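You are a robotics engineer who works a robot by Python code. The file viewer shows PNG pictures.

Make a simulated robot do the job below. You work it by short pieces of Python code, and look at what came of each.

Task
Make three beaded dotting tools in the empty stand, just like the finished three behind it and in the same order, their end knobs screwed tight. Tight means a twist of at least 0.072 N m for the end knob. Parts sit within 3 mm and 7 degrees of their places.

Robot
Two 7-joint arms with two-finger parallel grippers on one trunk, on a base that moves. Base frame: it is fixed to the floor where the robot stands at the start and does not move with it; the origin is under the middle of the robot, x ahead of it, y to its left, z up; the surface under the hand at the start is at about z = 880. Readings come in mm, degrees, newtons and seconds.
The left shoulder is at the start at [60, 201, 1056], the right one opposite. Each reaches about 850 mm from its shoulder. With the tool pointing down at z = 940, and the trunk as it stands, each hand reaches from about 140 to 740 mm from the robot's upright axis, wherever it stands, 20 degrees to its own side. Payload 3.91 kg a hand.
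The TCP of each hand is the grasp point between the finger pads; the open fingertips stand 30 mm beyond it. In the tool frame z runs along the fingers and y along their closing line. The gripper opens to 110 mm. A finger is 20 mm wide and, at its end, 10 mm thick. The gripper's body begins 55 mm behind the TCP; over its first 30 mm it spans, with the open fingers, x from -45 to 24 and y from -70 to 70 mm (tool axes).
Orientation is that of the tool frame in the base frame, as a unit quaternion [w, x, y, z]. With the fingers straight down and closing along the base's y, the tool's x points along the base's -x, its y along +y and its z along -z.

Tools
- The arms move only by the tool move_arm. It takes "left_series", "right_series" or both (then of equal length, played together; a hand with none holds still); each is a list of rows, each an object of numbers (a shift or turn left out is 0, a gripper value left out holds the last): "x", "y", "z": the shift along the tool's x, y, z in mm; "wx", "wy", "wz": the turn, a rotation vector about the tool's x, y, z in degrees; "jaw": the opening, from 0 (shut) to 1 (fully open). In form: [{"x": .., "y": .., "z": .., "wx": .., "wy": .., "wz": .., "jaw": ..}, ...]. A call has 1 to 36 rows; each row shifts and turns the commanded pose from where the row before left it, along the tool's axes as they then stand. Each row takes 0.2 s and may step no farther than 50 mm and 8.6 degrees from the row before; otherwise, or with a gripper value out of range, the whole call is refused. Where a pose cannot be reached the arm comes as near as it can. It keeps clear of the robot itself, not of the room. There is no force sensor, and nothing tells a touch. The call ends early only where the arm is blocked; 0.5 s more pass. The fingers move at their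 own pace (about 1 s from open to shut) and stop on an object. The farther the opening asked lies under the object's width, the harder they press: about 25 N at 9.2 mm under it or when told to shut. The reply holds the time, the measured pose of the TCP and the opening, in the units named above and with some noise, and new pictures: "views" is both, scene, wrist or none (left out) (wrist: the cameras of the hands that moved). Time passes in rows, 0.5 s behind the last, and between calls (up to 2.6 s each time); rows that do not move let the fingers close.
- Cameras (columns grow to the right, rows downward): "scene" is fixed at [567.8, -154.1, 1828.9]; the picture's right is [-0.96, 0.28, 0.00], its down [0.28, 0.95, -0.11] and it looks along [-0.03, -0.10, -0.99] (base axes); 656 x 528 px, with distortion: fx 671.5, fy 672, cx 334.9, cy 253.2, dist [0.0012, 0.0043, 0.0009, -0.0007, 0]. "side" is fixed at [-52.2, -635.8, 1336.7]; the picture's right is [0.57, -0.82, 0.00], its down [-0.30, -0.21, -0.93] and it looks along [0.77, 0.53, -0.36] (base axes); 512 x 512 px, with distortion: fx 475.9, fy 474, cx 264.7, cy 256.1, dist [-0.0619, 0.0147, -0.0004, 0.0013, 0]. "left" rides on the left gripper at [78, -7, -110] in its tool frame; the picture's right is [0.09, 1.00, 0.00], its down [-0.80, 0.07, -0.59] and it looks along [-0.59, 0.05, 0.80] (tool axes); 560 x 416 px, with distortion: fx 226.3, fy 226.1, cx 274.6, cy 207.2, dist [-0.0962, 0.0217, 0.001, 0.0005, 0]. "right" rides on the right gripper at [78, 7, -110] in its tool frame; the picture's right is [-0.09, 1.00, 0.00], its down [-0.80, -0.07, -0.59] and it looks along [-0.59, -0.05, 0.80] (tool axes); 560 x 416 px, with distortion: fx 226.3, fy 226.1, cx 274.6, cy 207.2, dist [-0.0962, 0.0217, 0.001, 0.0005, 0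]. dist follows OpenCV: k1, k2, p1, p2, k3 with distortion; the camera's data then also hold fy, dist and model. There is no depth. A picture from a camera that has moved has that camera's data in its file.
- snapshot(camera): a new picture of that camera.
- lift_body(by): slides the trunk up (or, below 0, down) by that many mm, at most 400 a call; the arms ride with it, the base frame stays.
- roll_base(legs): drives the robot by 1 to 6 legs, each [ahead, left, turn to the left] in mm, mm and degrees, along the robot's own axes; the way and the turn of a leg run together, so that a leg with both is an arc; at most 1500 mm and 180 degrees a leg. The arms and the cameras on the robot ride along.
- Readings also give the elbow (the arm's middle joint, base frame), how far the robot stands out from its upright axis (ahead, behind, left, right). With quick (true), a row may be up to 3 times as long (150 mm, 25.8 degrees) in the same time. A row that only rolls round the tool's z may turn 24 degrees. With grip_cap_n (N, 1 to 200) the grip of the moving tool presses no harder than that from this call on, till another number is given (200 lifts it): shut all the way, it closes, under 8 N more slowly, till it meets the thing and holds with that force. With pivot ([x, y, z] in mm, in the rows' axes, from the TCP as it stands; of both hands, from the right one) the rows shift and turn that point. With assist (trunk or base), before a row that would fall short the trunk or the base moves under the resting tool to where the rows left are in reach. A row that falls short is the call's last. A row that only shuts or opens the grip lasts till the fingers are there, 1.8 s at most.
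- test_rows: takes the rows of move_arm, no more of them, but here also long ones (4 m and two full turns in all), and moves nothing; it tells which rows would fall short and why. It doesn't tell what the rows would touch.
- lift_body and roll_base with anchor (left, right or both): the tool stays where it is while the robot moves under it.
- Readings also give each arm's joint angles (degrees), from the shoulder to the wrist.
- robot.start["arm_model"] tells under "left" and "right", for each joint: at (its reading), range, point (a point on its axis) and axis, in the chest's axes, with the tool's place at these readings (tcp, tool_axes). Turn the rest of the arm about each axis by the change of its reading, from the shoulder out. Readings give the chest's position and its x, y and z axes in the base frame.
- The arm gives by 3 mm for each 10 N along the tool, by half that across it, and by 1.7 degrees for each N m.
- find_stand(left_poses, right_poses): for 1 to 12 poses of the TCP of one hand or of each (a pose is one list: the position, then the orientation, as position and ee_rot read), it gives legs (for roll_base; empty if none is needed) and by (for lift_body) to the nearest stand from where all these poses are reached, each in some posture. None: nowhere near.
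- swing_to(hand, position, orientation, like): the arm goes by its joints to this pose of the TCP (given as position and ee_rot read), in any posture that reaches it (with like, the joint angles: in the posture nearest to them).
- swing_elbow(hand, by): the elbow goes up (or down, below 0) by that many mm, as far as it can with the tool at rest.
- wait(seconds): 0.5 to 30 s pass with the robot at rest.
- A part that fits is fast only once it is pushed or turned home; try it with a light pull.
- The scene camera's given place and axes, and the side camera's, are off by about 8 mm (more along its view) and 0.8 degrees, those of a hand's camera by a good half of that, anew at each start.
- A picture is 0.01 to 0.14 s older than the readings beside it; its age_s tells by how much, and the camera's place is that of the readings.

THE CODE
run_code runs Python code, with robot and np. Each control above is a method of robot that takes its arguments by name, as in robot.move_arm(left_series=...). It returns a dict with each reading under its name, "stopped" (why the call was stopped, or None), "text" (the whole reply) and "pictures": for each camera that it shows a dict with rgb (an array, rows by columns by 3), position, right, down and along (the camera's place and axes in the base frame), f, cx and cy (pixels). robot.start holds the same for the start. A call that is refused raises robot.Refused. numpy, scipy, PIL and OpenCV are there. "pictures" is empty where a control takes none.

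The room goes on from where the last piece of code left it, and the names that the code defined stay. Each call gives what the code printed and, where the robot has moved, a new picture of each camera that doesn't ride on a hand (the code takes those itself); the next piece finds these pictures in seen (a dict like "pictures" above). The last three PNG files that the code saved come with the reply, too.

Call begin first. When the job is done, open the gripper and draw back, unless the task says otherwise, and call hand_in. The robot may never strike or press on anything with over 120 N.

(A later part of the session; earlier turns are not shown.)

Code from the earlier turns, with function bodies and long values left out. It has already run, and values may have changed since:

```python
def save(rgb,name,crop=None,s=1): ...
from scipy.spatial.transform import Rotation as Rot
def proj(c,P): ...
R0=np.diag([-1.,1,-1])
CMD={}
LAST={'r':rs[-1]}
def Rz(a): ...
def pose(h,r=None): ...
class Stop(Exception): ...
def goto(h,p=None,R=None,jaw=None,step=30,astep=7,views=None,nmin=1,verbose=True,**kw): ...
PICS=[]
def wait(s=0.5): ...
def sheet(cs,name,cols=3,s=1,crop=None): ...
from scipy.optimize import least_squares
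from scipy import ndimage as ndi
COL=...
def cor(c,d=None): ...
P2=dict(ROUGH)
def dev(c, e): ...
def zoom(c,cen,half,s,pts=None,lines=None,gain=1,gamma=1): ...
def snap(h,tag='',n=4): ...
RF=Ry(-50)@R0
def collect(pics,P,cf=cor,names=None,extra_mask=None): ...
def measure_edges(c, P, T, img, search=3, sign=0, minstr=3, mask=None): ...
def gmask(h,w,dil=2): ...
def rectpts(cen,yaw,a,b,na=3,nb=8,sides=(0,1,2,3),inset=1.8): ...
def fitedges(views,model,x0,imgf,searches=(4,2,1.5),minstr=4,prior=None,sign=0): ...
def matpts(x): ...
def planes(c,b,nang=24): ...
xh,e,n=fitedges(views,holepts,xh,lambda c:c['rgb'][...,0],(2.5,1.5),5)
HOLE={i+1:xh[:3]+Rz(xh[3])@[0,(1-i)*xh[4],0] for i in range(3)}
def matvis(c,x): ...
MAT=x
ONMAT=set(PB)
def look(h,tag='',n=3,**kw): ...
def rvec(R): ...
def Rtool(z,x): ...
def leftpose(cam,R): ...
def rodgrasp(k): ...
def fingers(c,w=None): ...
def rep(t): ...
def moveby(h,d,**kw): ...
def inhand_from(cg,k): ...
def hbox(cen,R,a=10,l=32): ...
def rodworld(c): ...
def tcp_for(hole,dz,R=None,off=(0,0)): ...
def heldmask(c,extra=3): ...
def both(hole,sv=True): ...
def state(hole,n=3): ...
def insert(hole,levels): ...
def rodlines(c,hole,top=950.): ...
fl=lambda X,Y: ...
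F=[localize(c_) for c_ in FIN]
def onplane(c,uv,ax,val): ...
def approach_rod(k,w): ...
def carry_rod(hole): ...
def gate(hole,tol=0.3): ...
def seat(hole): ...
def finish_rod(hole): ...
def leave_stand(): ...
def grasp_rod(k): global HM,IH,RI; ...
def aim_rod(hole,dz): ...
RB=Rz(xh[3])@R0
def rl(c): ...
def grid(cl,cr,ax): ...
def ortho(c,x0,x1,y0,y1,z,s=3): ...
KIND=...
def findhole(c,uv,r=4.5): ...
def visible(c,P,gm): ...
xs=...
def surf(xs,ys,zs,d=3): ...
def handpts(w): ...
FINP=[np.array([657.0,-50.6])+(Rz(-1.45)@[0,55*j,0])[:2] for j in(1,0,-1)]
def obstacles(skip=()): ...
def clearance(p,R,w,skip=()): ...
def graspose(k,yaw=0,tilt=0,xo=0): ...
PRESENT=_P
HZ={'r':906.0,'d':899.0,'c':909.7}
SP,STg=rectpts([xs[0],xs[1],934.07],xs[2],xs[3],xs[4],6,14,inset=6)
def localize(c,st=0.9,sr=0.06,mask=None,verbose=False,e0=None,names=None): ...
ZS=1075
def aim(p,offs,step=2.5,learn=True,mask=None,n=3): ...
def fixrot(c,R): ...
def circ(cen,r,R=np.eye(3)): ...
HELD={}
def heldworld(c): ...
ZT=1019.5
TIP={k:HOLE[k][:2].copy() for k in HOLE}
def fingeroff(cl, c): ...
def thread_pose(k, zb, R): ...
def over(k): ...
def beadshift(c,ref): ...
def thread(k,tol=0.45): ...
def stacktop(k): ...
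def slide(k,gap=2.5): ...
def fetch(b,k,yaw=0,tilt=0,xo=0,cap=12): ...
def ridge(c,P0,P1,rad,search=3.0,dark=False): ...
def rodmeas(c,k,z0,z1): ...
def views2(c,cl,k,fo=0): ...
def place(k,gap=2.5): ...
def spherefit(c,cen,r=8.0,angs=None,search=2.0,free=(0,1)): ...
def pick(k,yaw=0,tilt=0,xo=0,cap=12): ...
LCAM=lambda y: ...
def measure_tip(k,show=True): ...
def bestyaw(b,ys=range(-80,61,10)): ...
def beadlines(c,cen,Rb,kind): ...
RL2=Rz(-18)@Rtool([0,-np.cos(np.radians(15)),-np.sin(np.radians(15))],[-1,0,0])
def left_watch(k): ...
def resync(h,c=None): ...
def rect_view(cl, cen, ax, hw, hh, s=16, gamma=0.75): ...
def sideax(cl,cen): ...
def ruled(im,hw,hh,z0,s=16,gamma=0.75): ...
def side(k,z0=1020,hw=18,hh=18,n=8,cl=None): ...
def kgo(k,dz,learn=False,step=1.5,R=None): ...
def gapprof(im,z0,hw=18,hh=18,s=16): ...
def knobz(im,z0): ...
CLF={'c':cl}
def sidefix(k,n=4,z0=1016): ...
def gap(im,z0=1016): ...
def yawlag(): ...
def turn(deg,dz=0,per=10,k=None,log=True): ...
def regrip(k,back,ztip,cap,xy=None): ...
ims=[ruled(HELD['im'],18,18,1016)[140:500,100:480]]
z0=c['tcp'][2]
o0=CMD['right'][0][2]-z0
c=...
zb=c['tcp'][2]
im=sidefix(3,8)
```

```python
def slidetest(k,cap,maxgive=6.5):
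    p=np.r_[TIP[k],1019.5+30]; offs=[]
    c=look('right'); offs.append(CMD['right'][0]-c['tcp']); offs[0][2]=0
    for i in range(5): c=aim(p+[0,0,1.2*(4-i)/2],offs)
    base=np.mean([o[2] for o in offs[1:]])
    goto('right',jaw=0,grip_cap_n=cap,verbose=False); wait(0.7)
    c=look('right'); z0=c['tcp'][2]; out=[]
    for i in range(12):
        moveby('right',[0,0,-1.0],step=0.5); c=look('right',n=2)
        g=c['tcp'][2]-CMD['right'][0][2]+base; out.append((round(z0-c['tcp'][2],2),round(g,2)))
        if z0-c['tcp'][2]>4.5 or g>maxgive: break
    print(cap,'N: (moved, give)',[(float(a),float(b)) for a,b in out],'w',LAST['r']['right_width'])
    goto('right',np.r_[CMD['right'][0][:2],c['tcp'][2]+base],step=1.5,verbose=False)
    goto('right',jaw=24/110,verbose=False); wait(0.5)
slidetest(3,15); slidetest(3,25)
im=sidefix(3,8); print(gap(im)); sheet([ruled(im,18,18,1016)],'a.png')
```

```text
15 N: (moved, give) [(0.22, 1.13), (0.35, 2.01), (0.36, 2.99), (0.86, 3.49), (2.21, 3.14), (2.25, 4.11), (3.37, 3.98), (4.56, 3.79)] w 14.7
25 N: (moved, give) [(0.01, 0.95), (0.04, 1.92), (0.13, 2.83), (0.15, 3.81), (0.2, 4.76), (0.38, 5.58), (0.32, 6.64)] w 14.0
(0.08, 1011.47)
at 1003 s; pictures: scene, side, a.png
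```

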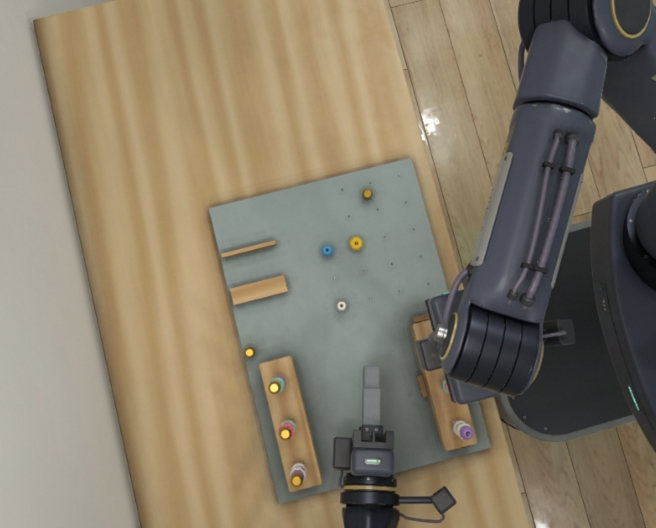

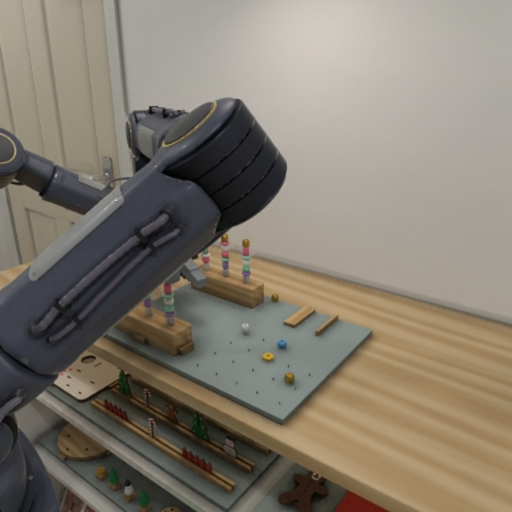

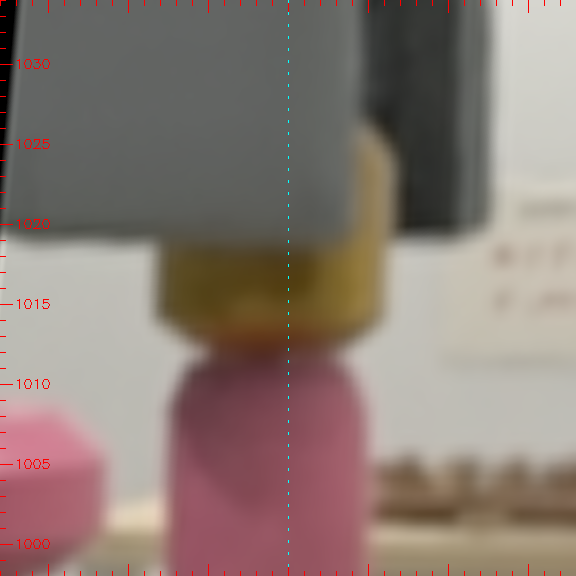

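```python
def knobheight(k,up=24):
    goto('right',jaw=24/110,verbose=False); wait(0.5)
    moveby('right',[0,0,up],step=8); wait(0.5)
    im=sidefix(k,10); s=16; z=1016+18-(np.arange(im.shape[0])+.5)/s
    b=im[...,2]; row=b[(z>1017)&(z<1021)].mean(0); xs_=np.where(row<(row.max()+row.min())/2)[0]; xs_=xs_[abs(xs_-288)<170]; xc=int((xs_.min()+xs_.max())/2)
    pr=b[:,xc-35:xc+35].mean(1); g=-ndi.gaussian_filter1d(pr,5,order=1); sel=np.where((z>1024)&(z<1032))[0]; i=sel[g[sel].argmax()]
    w=g[i-10:i+11].clip(0)**2; ztop=(w*z[i-10:i+11]).sum()/w.sum()
    # reference: the stand's near top edge in the same picture is steady if the left hand has not moved; use the left reading instead
    print('knob top %.2f x %.2f'%(ztop,(xc-288)/16),'gap',gap(im),'left z',LAST['r']['left_position'][2])
    moveby('right',[0,0,-up],step=8)
    return ztop,im
def stroke(k,cap,ztip=1015.0,back=180,feed=0.4):
    regrip(k,back,ztip,cap); L=[]
    for i in range(6):
        turn(30,feed/6,10,log=False); L.append(yawlag()[0])
    print('  stroke lags',np.round(L,2),'mean %.2f'%np.mean(L),'w',LAST['r']['right_width'],'total',HELD['turned'])
z1,im1=knobheight(3)
stroke(3,22,back=90); z2,im2=knobheight(3)
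stroke(3,22); z3,im3=knobheight(3)
sheet([ruled(i,18,18,1016)[40:500,100:480] for i in(im1,im2,im3)],'a.png',3)
```

```text
knob top 1026.97 x -1.19 gap (0.26, 1010.59) left z 981.9
regrip yaw 88 miss [ 0.17 -0.03  0.59] (1, 19, 19) [0.16 0.18 0.35] J7 -23.9
gripped lag 0.06 pos [-0.95  1.34  0.79] w 14.4 gap (0.21, 1010.72)
  stroke lags [ 0.1   0.35  0.09  0.45  0.42 -0.01] mean 0.23 w 14.4 total 630
knob top 1026.89 x -1.12 gap (0.24, 1010.59) left z 981.9
regrip yaw 88 miss [0.05 0.61 0.33] (1, 20, 19) [0.16 0.18 0.36] J7 -23.9
gripped lag 0.46 pos [-1.02  1.07  1.49] w 14.3 gap (0.08, 1009.53)
  stroke lags [0.29 0.45 0.58 0.5  0.39 0.19] mean 0.40 w 14.3 total 810
knob top 1026.65 x -0.94 gap (0.19, 1009.53) left z 981.9
at 1043 s; pictures: scene, side, a.png
```

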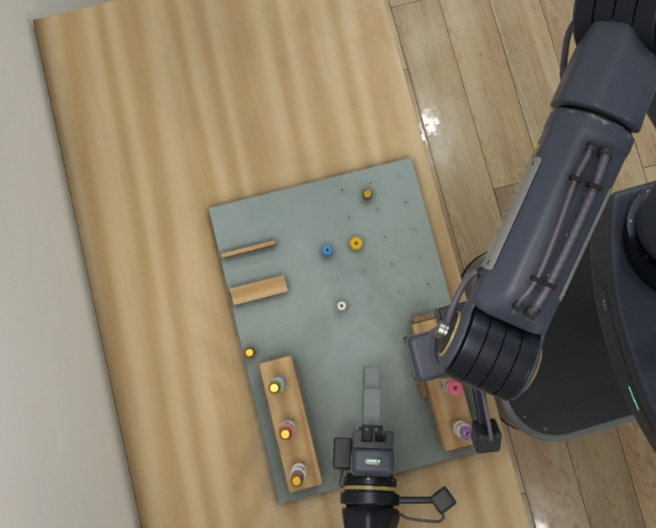

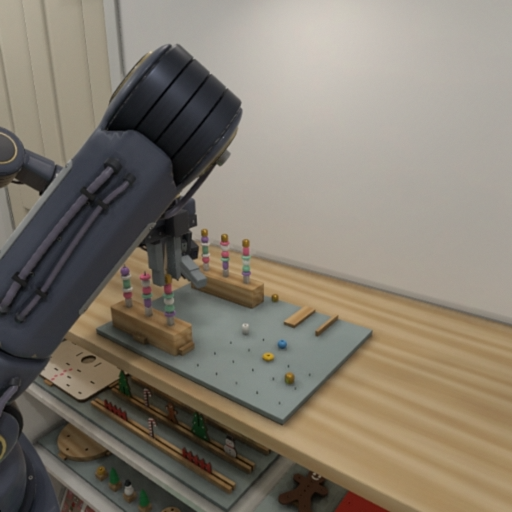

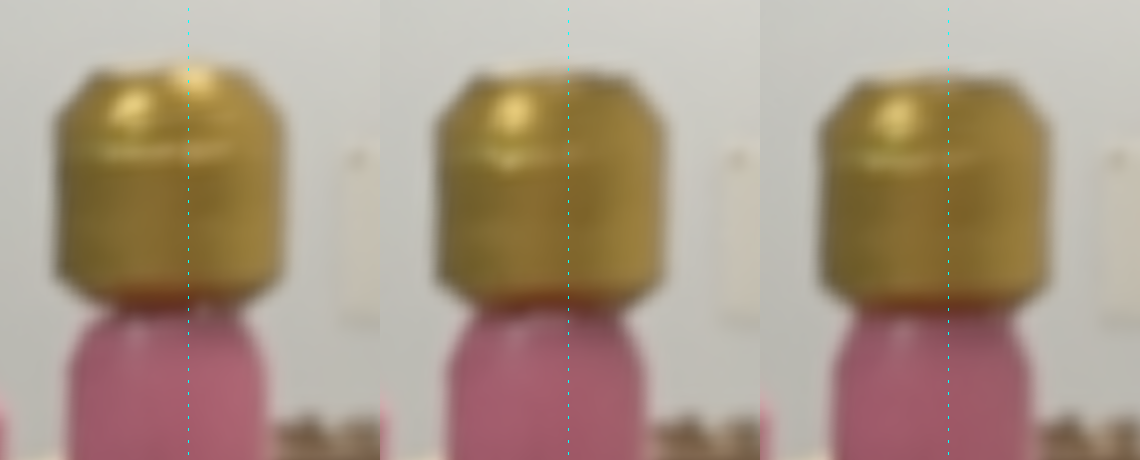

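```python
H=[z2,z3]; IM=[im3]
for s_ in range(3):
    stroke(3,22,feed=0.3); z,im=knobheight(3); H.append(z); IM.append(im)
    if H[-2]-H[-1]<0.06: break
print(np.round(H,2))
sheet([ruled(i,18,18,1016)[40:500,100:480] for i in IM],'a.png',4)
```

```text
regrip yaw 88 miss [0.21 0.13 0.73] (1, 21, 19) [0.16 0.19 0.35] J7 -23.7
gripped lag 0.64 pos [0.88 1.92 1.67] w 14.0 gap (0.15, 1010.72)
  stroke lags [0.42 0.37 0.63 0.31 0.69 0.28] mean 0.45 w 14.0 total 990
knob top 1026.40 x -0.88 gap (0.2, 1009.53) left z 981.9
regrip yaw 88 miss [ 0.25 -0.22  0.24] (1, 21, 19) [0.15 0.19 0.34] J7 -24.1
gripped lag 0.13 pos [0.13 1.49 0.31] w 14.5 gap (0.13, 1010.03)
  stroke lags [0.36 0.35 0.49 0.23 0.37 0.32] mean 0.36 w 14.5 total 1170
knob top 1026.16 x -1.25 gap (0.22, 1010.09) left z 981.9
regrip yaw 88 miss [0.4  0.14 0.47] (1, 21, 19) [0.16 0.18 0.38] J7 -23.9
gripped lag 0.22 pos [ 1.25  1.86 -0.31] w 14.1 gap (0.13, 1009.53)
  stroke lags [ 0.32 -0.04  0.27  0.03  0.22 -0.1 ] mean 0.12 w 14.1 total 1350
knob top 1025.85 x -1.25 gap (0.2, 1010.03) left z 981.9
[1026.89 1026.65 1026.4  1026.16 1025.85]
at 1098 s; pictures: scene, side, a.png
```

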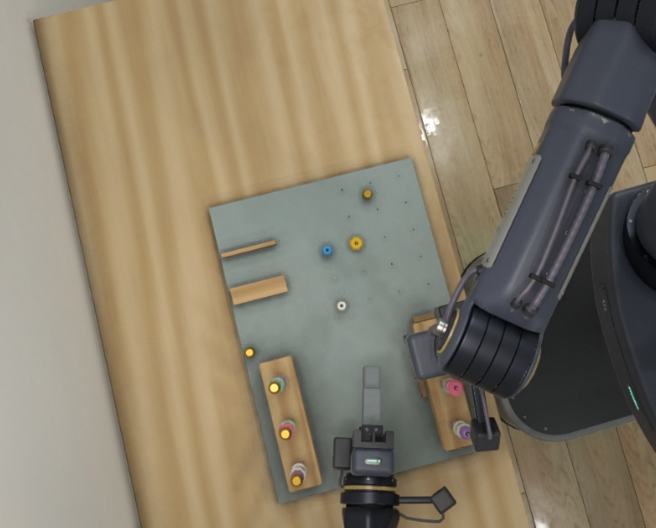

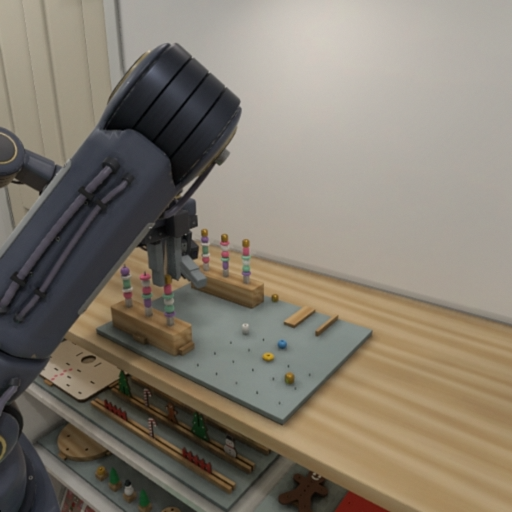

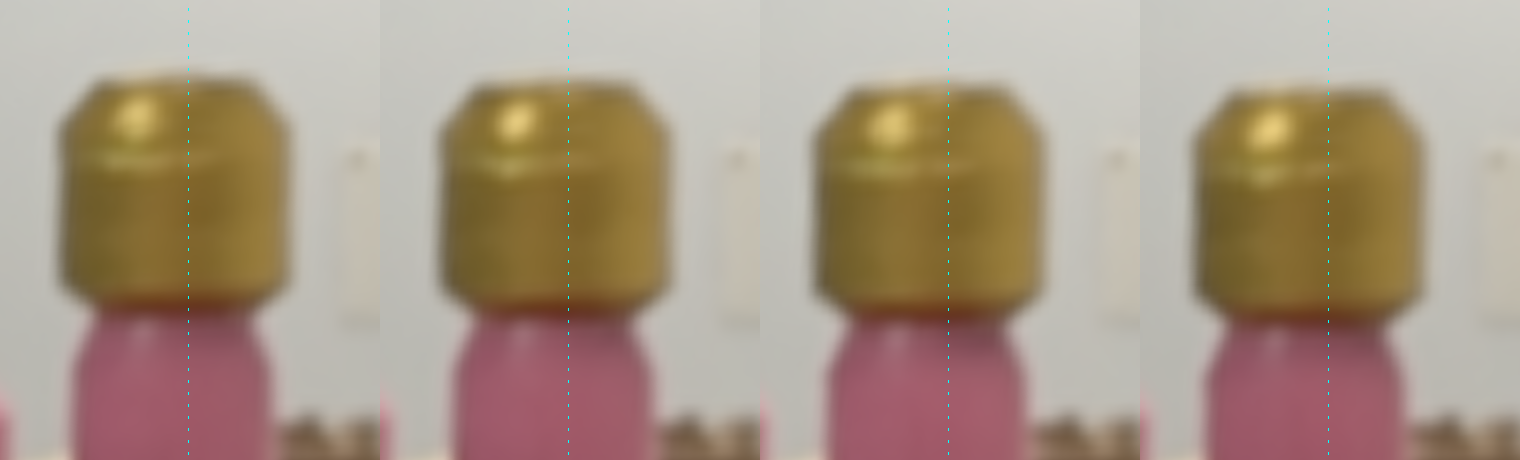

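```python
def up_and_home():
    goto('right',jaw=24/110,verbose=False); moveby('right',[0,0,45],step=10); resync('right')
    goto('right',None,RB,astep=8,verbose=False)
def front(y,x=385):
    goto('right',[x,y,1090],RF,jaw=1,verbose=False); resync('right'); goto('right',[x,y,1020],RF,step=15,verbose=False); wait()
    c=look('right',n=10,verbose=True); return c
def tallview(c,xy,s=9):
    cen=np.r_[xy,982]; im=rect_view(c,cen,np.array([0,-1.,0]),16,54,s); return ruled(im,16,54,982,s,0.85)
up_and_home(); cf=front(-100)
sheet([tallview(cf,HOLE[3][:2]),tallview(F[0],FINP[2]),tallview(cf,HOLE[2][:2]),tallview(F[0],FINP[1])],'a.png',4)
```

```text
loc (2, 0, 63) res 0.13 dev [-0.25 -0.42  0.06  0.01 -0.01 -0.  ] sd [0.41 0.33 0.2 ]
at 1106 s; pictures: scene, side, a.png
```

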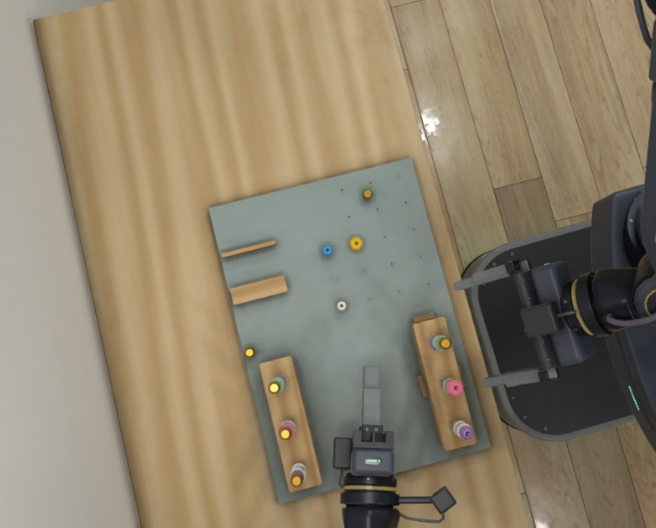

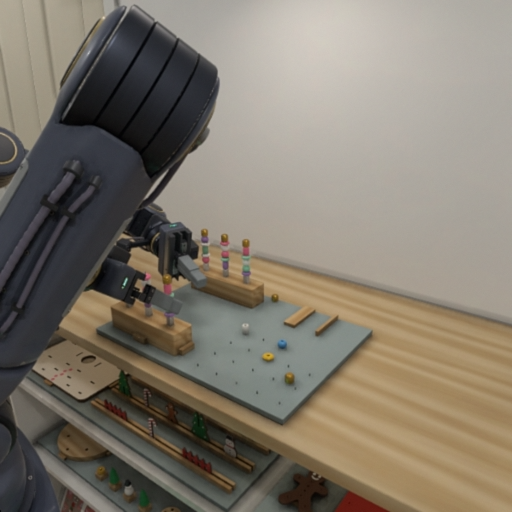

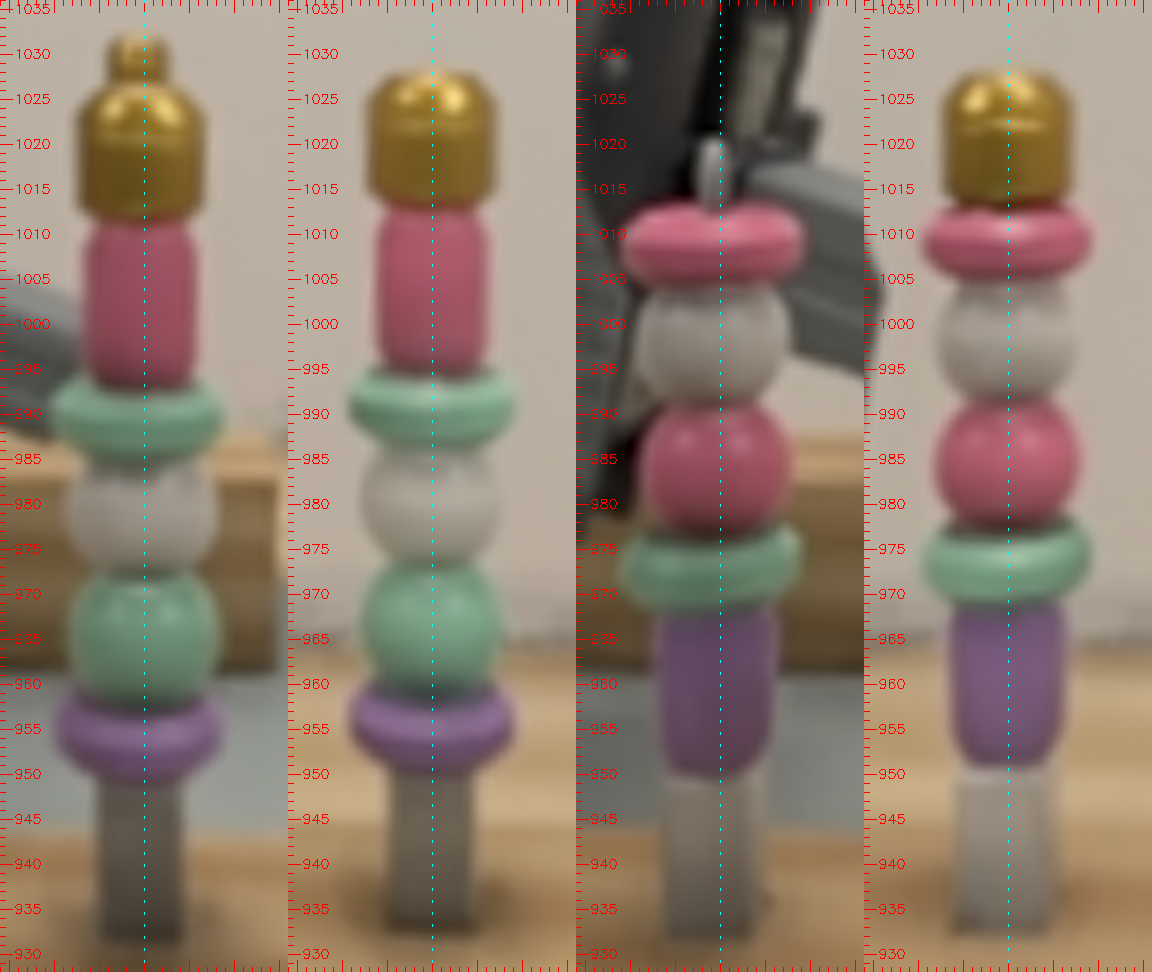

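```python
def back_over(k,yaw=-88):
    goto('right',np.r_[CMD['right'][0][:2],1090],step=15,verbose=False); resync('right')
    goto('right',np.r_[TIP[k],1090],RB,jaw=24/110,verbose=False); resync('right')
    goto('right',np.r_[TIP[k],1075],RB,verbose=False); c=look('right'); resync('right',c)
    goto('right',np.r_[TIP[k],1066],RB,verbose=False); c=look('right'); resync('right',c); print(c['tcp'])
    goto('right',np.r_[TIP[k],1045],RB,step=5,verbose=False)
back_over(3)
turn(90,0,15,log=False)
z,im=knobheight(3); H=[z]; IM=[im]
for s_ in range(2):
    stroke(3,17,ztip=1014.5,feed=0.3); z,im=knobheight(3); H.append(z); IM.append(im)
    if H[-2]-H[-1]<0.06: break
print(np.round(H,2))
sheet([ruled(i,18,18,1016)[40:500,100:480] for i in IM],'a.png',4)
```

```text
[ 445.18  -99.8  1066.41]
knob top 1025.85 x -1.25 gap (0.2, 1010.03) left z 981.9
regrip yaw 89 miss [-0.25  0.23  0.47] (1, 17, 19) [0.18 0.19 0.41] J7 -24.8
gripped lag -0.04 pos [ 0.78  0.4  -0.33] w 14.1 gap (0.15, 1010.03)
  stroke lags [-0.15 -0.13  0.06  0.25  0.04 -0.04] mean 0.00 w 13.9 total 1530
knob top 1025.72 x -1.69 gap (0.41, 1010.03) left z 981.9
regrip yaw 89 miss [0.24 0.04 0.1 ] (1, 18, 19) [0.23 0.19 0.41] J7 -24.9
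gripped lag -0.01 pos [-1.31  2.29  1.53] w 14.2 gap (0.39, 1010.53)
  stroke lags [-0.11  0.09  0.07  0.03  0.05  0.22] mean 0.06 w 14.3 total 1710
knob top 1025.66 x -1.94 gap (0.47, 1010.03) left z 981.9
[1025.85 1025.72 1025.66]
at 1154 s; pictures: scene, side, a.png
```

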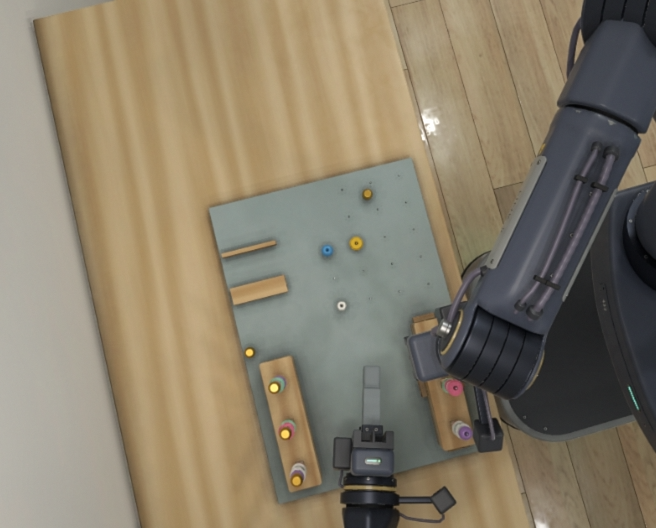

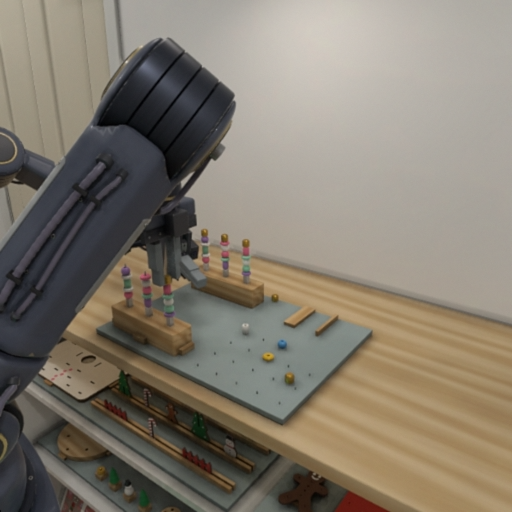

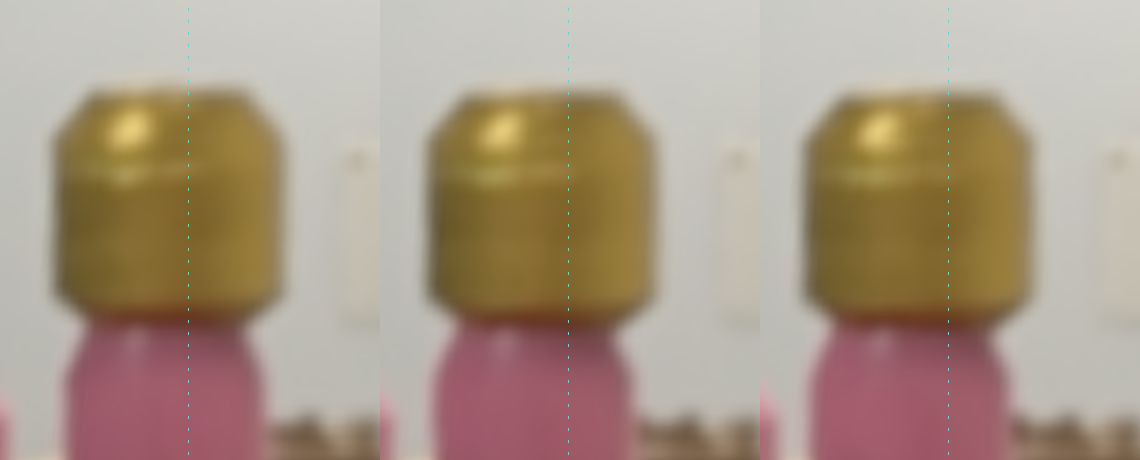

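```python
def lagseries(n=14,st=4,vis=True):
    turn(20,0,10,log=False); A=[];B=[]
    for i in range(n):
        turn(st,0,10,log=False)
        s=snap('right','lag',2); PICS.pop(); A.append(rvec(CMD['right'][1].T@s['R'])[2])
        if vis:
            PICS.append(s); c=localize(s,sr=0.4); PICS.pop(); B.append(rvec(CMD['right'][1].T@c['R'])[2])
    return np.array(A),np.array(B)
def twist(k,cap,back,ztip=1014.5,n=14):
    regrip(k,back,ztip,cap)
    a1,b1=lagseries(n); w=LAST['r']['right_width']
    goto('right',jaw=24/110,verbose=False); wait(0.5); turn(-(20+4*n),0,20,log=False)
    a0,b0=lagseries(n)
    for nm,x1,x0 in(('reading',a1,a0),('camera',b1,b0)):
        print('  %s: gripped %.3f open %.3f deg -> twist %.3f +- %.3f N m'%(nm,x1.mean(),x0.mean(),(x0.mean()-x1.mean())/1.7,np.sqrt((x1.var()+x0.var())/(n-1))/1.7))
    return a1,b1,a0,b0
res=twist(3,17,140)
c=look('right',verbose=True); print('yaw',np.degrees(np.arctan2(-c['R'][1,0],-c['R'][0,0])))
z,im=knobheight(3)
```

```text
regrip yaw 49 miss [ 0.3  -0.17  0.29] (3, 17, 20) [0.2  0.18 0.27] J7 12.3
gripped lag 0.17 pos [1.05 1.02 0.95] w 14.5 gap (0.06, 1010.09)
  reading: gripped 0.280 open 0.421 deg -> twist 0.083 +- 0.033 N m
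  camera: gripped 0.016 open 0.112 deg -> twist 0.057 +- 0.049 N m
loc (1, 28, 26) res 0.47 dev [ 0.15  1.29 -0.75  0.01  0.01  0.19] sd [0.19 0.2  0.2 ]
yaw -27.25108911580771
knob top 1025.65 x -1.94 gap (0.47, 1010.03) left z 981.9
at 1184 s; pictures: scene, side
```

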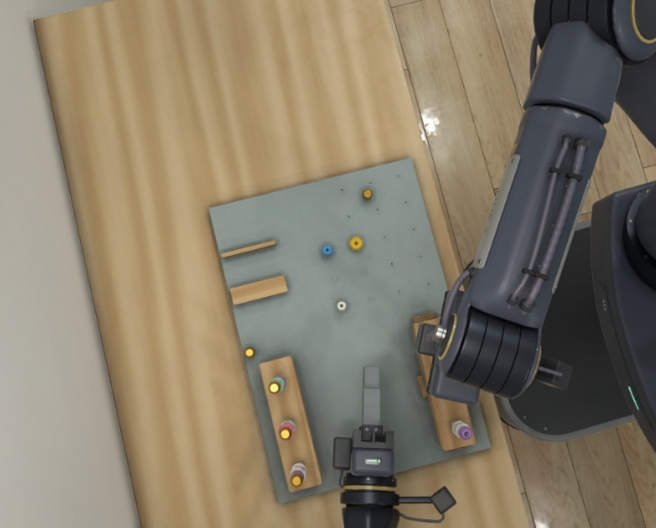

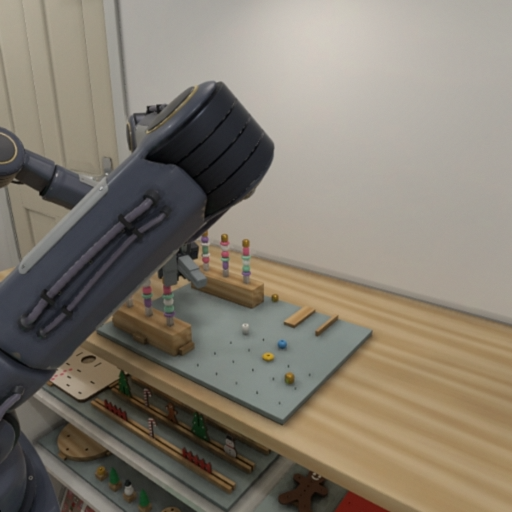

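```python
def standfit(c):
    global SP,STg
    _S=(SP,STg); SP,STg=SP[:0],STg[:0]
    try:
        s=PICS[c['id']]; cc=localize(s) if False else None
    finally: SP,STg=_S
USE_STAND=[True]
_loc_src=None
def localize(c,st=0.9,sr=0.06,mask=None,verbose=False,e0=None,names=None,stand=True):
    c0=cor(c); e=np.zeros(6) if e0 is None else np.array(e0,float); gm=gmask(c['cam'],c['w'])
    if mask is not None: gm=gm|mask
    MP,MT=matpts(MAT); v=matvis(c0,MAT); MP,MT=MP[v],MT[v]
    for it,srch in enumerate((3,1.5)):
        cc=dev(c0,e)
        O=[(o[1],P2[o[1]],o[2],0.13) for o in collect([c],P2,lambda _:cc,list(ONMAT),mask)]
        for k in PRESENT:
            if COL[k]=='w':
                P=np.r_[P2[k][:2],HZ[KIND[k]]]; uv=visible(cc,P,gm)
                if uv is not None and (cc['position'][2]-P[2])/np.linalg.norm(cc['position']-P)>0.6:
                    h=findhole(cc,uv,2.5)
                    if h is not None: O.append((k,P,h,0.22))
        X=np.array([o[1] for o in O]).reshape(-1,3); UV=np.array([o[2] for o in O]).reshape(-1,2); SG=np.array([o[3] for o in O]).reshape(-1,1)
        us=stand and c['cam']=='right' and cc['position'][2]>1095
        mh=measure_edges(cc,SP,STg,c['rgb'][...,0],srch,0,5,gm) if us else [np.zeros(0,int)]
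        mm=measure_edges(cc,MP,MT,c['rgb'][...,0]-c['rgb'][...,2],srch,0,6,gm)
        def f(e):
            k=dev(c0,e); r=[]
            if len(X): r.append(((proj(k,X).reshape(-1,2)-UV)/SG).ravel())
            if len(mh[0]): r.append(((proj(k,SP[mh[0]]).reshape(-1,2)-mh[1])*mh[2]).sum(1)/0.35)
            if len(mm[0]): r.append(((proj(k,MP[mm[0]]).reshape(-1,2)-mm[1])*mm[2]).sum(1)/0.7)
            return np.concatenate(r+[e/np.r_[[st]*3,[sr]*3]])
        s=least_squares(f,e,loss='soft_l1',f_scale=3); s=least_squares(f,s.x,loss='cauchy',f_scale=2); e=s.x
    o=dev(c0,e); o['sd']=np.sqrt(np.diag(np.linalg.inv(s.jac.T@s.jac))); o['nlm']=(len(X),len(mh[0]),len(mm[0])); o['res']=np.median(abs(s.fun))
    if verbose: print('loc',o['nlm'],'res %.2f'%o['res'],'dev',e,'sd',o['sd'][:3])
    return o
def lagseries(n=14,st=4):
    turn(30,0,10,log=False); A=[]
    for i in range(n):
        turn(st,0,10,log=False); A.append(yawlag()[0])
    return np.array(A)
def twist(k,cap,back,ztip=1014.5,n=30,st=4):
    regrip(k,back,ztip,cap)
    x1=lagseries(n,st)
    goto('right',jaw=24/110,verbose=False); wait(0.5); turn(-(30+st*n),0,20,log=False)
    x0=lagseries(n,st); d=(x0-x1)/1.7
    print('  gripped %.3f open %.3f deg -> twist %.3f +- %.3f N m; halves'%(x1.mean(),x0.mean(),d.mean(),d.std()/np.sqrt(n-1)),d[:n//2].mean().round(3),d[n//2:].mean().round(3))
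twist(3,23,105)
z,im=knobheight(3)
up_and_home()
def standcheck():
    V=[]
    for y in(-100,-45):
        goto('right',[447,y,1085],RB,verbose=False); wait(); V.append(look('right',n=8,stand=False,verbose=True))
    x,e,n=fitedges(V,lambda x:rectpts([x[0],x[1],934.07],x[2],xs[3],xs[4],6,14,inset=6),xs[:3],lambda c:c['rgb'][...,0],(3,2,1.5),4); print('stand now',x,'was',xs[:3],e)
    return x,V
xn,V=standcheck()
sheet([zoom(V[1],(275,140),(110,55),6,pts=proj(V[1],[np.r_[HOLE[k][:2],z] for k,z in((1,ZT),(2,ZT),(3,1026.5))]))],'a.png')
```

```text
regrip yaw 78 miss [-0.25 -0.25  0.33] (1, 18, 23) [0.2  0.21 0.42] J7 -14.3
gripped lag 0.17 pos [ 0.35 -0.42  2.11] w 13.8 gap (0.35, 1010.03)
  gripped -0.119 open 0.191 deg -> twist 0.182 +- 0.021 N m; halves 0.217 0.147
knob top 1025.58 x -2.00 gap (0.43, 1010.03) left z 981.9
loc (2, 0, 40) res 0.10 dev [ 0.61  1.01  0.06  0.01 -0.01  0.02] sd [0.33 0.32 0.28]
loc (3, 0, 44) res 0.09 dev [ 1.1   1.17 -0.35  0.01 -0.01  0.03] sd [0.36 0.3  0.28]
stand now [447.54 -45.24  -3.26] was [447.01 -45.08  -1.48] 0.08867511764207947
at 1241 s; pictures: scene, side, a.png
```

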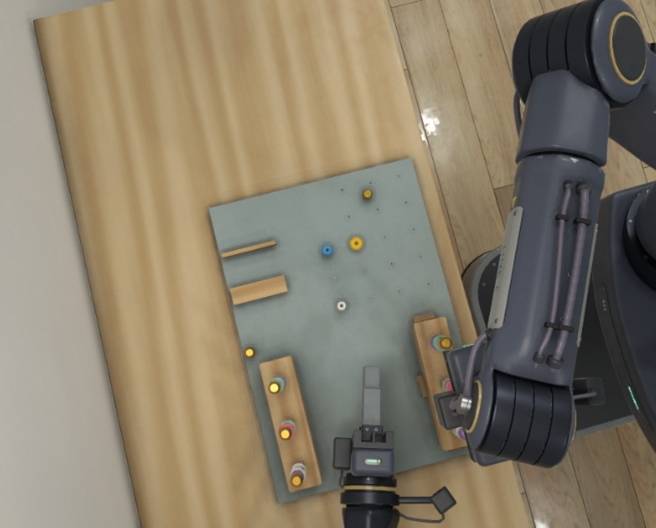

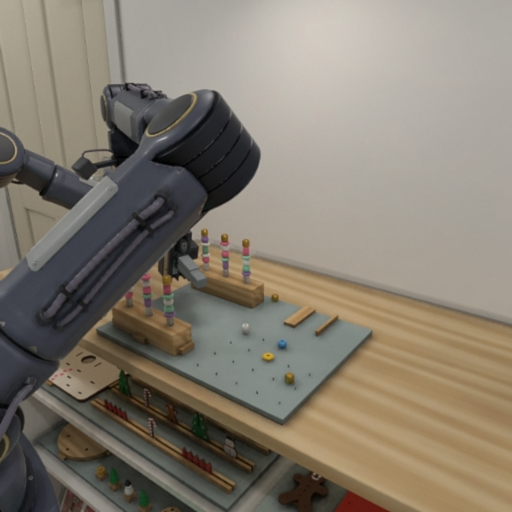

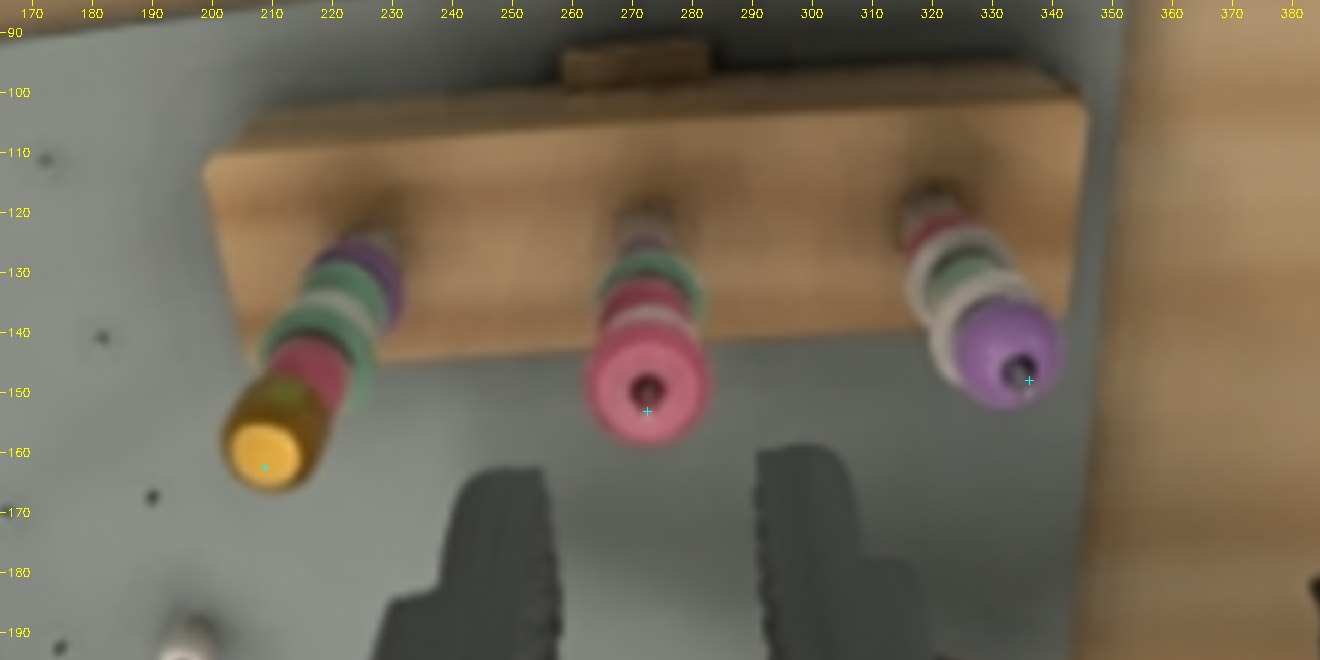

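```python
def set_stand(x):
    global xs,SP,STg
    dR=Rz(x[2]-xs[2])[:2,:2]
    for k in HOLE:
        l=TIP[k]-HOLE[k][:2]; HOLE[k][:2]=x[:2]+dR@(HOLE[k][:2]-xs[:2]); TIP[k]=HOLE[k][:2]+l
    xs=np.r_[x,xs[3:]]; SP,STg=rectpts([xs[0],xs[1],934.07],xs[2],xs[3],xs[4],6,14,inset=6); print(HOLE,TIP)
set_stand(xn)
def fetch_knob(b,k,yaw):
    goto('left',leftpose([500,220,1020],RL2),RL2,step=25,verbose=False)
    resync('right'); pick(b,yaw,cap=15); print(LAST['r']['right_width'])
    if abs(LAST['r']['right_width']-14.3)>1: raise Stop('width')
    R=Rz(xh[3])@HELD['R'].T; HELD['RT']=R
    p=thread_pose(k,ZT+35,R); goto('right',np.r_[p[:2],ZS+12],R,verbose=False); resync('left'); left_watch(k)
    c=look('right'); resync('right',c); goto('right',thread_pose(k,ZT+24,R),R,step=10,verbose=False)
    c=look('right'); HELD['offs']=[CMD['right'][0]-c['tcp']]
    aim(thread_pose(k,ZT+14,R),HELD['offs'],5); aim(thread_pose(k,ZT+6,R),HELD['offs'],4)
    c=look('right',n=6,verbose=True); print('miss',c['tcp']-thread_pose(k,ZT+6,R))
    cl,im,o=side(k,1022); CLF['c']=cl; print(fingeroff(cl,c))
    sheet([o,zoom(c,(274,172),26,11,lines=beadlines(c,*heldworld(c),'k'),pts=[proj(c,np.r_[TIP[k],1012])],gamma=0.7)],'b.png',2)
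print([(y,clearance(*graspose('knobC',y),22,['knobC'])) for y in(-90,-85,-80)])
fetch_knob('knobC',2,-85)
```

```text
{1: array([451.  ,   9.77, 934.07]), 2: array([447.9 , -45.13, 934.07]), 3: array([ 444.8 , -100.03,  934.07])} {1: array([450.99,   9.96]), 2: array([447.64, -44.94]), 3: array([444.29, -99.75])}
[(-90, [(6.5, 'stand2'), (11.1, 'fin')]), (-85, [(7.6, 'stand2'), (5.3, 'fin')]), (-80, [(8.7, 'stand2'), (5.0, 'fin')])]
knobC clearance [(7.6, 'stand2'), (5.3, 'fin')]
  at bead, miss [-0.17 -0.98  0.13] tries 3 (0, 0, 11) [0.18 0.9  0.45]
  width 14.4 in hand [ 0.54  0.49 25.83]
14.4
loc (3, 5, 44) res 0.16 dev [ 4.76 -0.83 -1.34 -0.07 -0.02  0.02] sd [0.34 0.3  0.29]
miss [ 1.03  0.02 -0.2 ]
[np.float64(0.6938094089009115), np.float64(-0.9043532846808479)]
at 1275 s; pictures: scene, side, a.png, b.png
```

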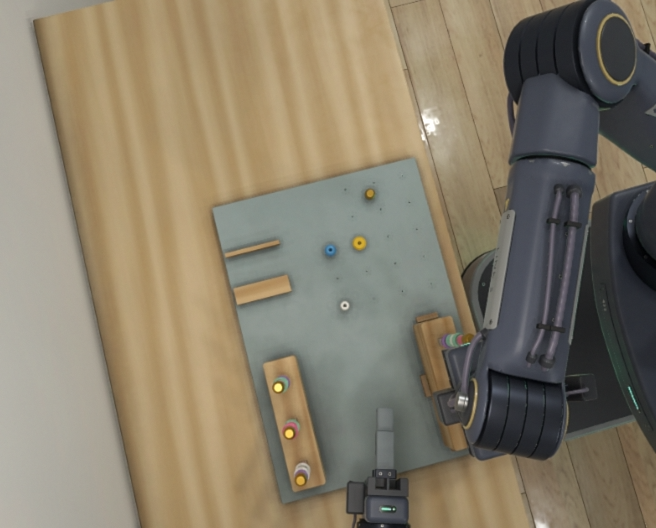

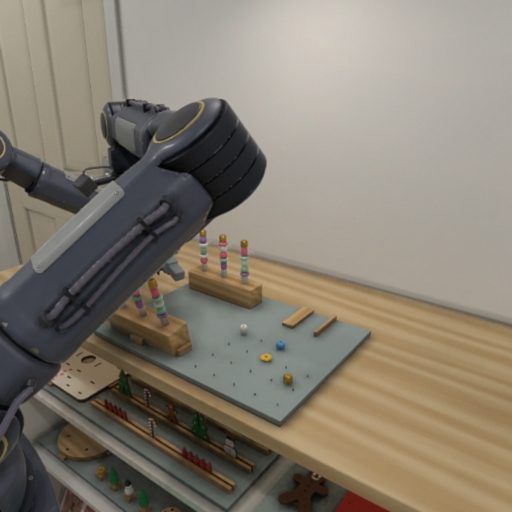

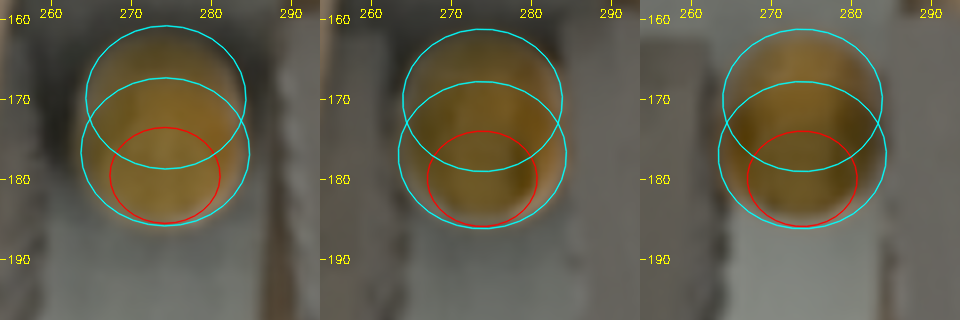

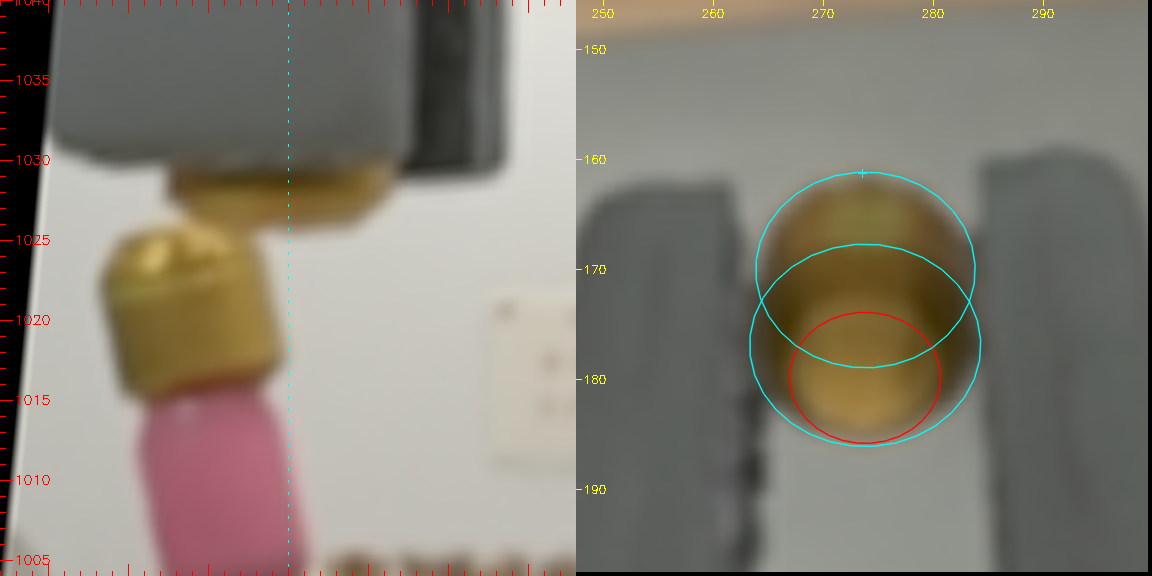

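```python
cr=snap('right','chk',6); cl=snap('left','chk',6)
sheet([zoom(cr,(280,130),(200,110),3.2),np.rot90(zoom(cl,(290,110),(110,110),4),-1).copy()],'a.png',1)
AM=robot.start['arm_model']
def fk(h,q,chest=np.array([2.,-0.7,1056])):
    m=AM[h]; T=np.eye(4); pts=[]
    for i in range(7):
        p=np.array(m['point'][i]); a=np.array(m['axis'][i]); pts.append((T@np.r_[p,1])[:3])
        Rr=Rot.from_rotvec(a*np.radians(q[i]-m['at'][i])).as_matrix(); J=np.eye(4);J[:3,:3]=Rr;J[:3,3]=p-Rr@p; T=T@J
    pts.append((T@np.r_[m['tcp'],1])[:3]); return np.array(pts)+chest
i0=V[1]['id']
RR=[c_ for c_ in PICS[i0:] if c_['cam']=='right']
for c_ in RR:
    P=fk('right',c_['joints']); print(c_['id'],c_['tcp'].round(0),np.round(c_['joints']),'elbow',P[3].round(0),'wrist',P[5].round(0))
sheet([c_['rgb'][:300] for c_ in RR[:3]+RR[-12:-6]],'b.png',3)
s=robot.snapshot(camera='side')['pictures']['side']; save(s['rgb'],'c.png',(90,210,290,380),5)
```

```text
687 [ 447.  -45. 1084.] [  9.  45.  66.  86. -51.  94.  63.] elbow [ 296. -319. 1269.] wrist [ 444.  -45. 1291.]
688 [ 447.  -45. 1084.] [  9.  45.  66.  86. -51.  94.  63.] elbow [ 296. -319. 1269.] wrist [ 444.  -45. 1291.]
689 [ 669. -144.  973.] [  2.  68.  43.  35. -58.  92.  99.] elbow [ 374. -256. 1170.] wrist [ 665. -143. 1182.]
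690 [ 690. -151.  949.] [ -0.  75.  43.  22. -60.  94.  99.] elbow [ 387. -230. 1138.] wrist [ 689. -151. 1157.]
691 [ 690. -152.  930.] [  1.  76.  42.  25. -60.  91. 100.] elbow [ 388. -237. 1132.] wrist [ 689. -152. 1138.]
692 [ 690. -153.  926.] [  2.  76.  42.  25. -60.  91. 100.] elbow [ 388. -238. 1131.] wrist [ 688. -152. 1135.]
693 [ 688. -151.  927.] [  2.  76.  42.  26. -60.  90. 101.] elbow [ 388. -240. 1132.] wrist [ 687. -153. 1135.]
694 [ 689. -152.  926.] [  2.  76.  42.  26. -60.  90. 101.] elbow [ 388. -240. 1132.] wrist [ 688. -154. 1135.]
695 [ 690. -154.  929.] [  2.  76.  42.  26. -60.  91. 100.] elbow [ 388. -240. 1133.] wrist [ 688. -155. 1137.]
696 [ 689. -155.  925.] [  2.  76.  42.  26. -60.  90. 101.] elbow [ 388. -242. 1132.] wrist [ 687. -155. 1134.]
697 [ 688. -154.  926.] [  2.  75.  42.  28. -60.  90. 101.] elbow [ 387. -244. 1134.] wrist [ 685. -153. 1134.]
698 [ 689. -154.  957.] [  0.  74.  42.  24. -59.  93. 100.] elbow [ 385. -236. 1145.] wrist [ 686. -154. 1164.]
700 [ 415.  -66. 1024.] [ 18.  45.  68. 101. -55.  85.  61.] elbow [ 288. -352. 1256.] wrist [ 410.  -66. 1230.]
701 [ 447.  -45. 1077.] [ 10.  46.  66.  87. -52.  93.  63.] elbow [ 298. -320. 1266.] wrist [ 444.  -45. 1285.]
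702 [ 445.  -44. 1067.] [ 10.  46.  66.  88. -52.  92.  64.] elbow [ 299. -322. 1264.] wrist [ 442.  -45. 1275.]
703 [ 444.  -44. 1060.] [ 10.  46.  66.  89. -53.  91.  64.] elbow [ 300. -323. 1262.] wrist [ 442.  -45. 1266.]
704 [ 444.  -44. 1060.] [ 10.  46.  66.  89. -53.  91.  64.] elbow [ 300. -323. 1262.] wrist [ 442.  -45. 1266.]
706 [ 444.  -44. 1060.] [ 10.  46.  66.  89. -53.  91.  64.] elbow [ 300. -323. 1262.] wrist [ 442.  -45. 1266.]
at 1275 s; pictures: a.png, b.png, c.png
```

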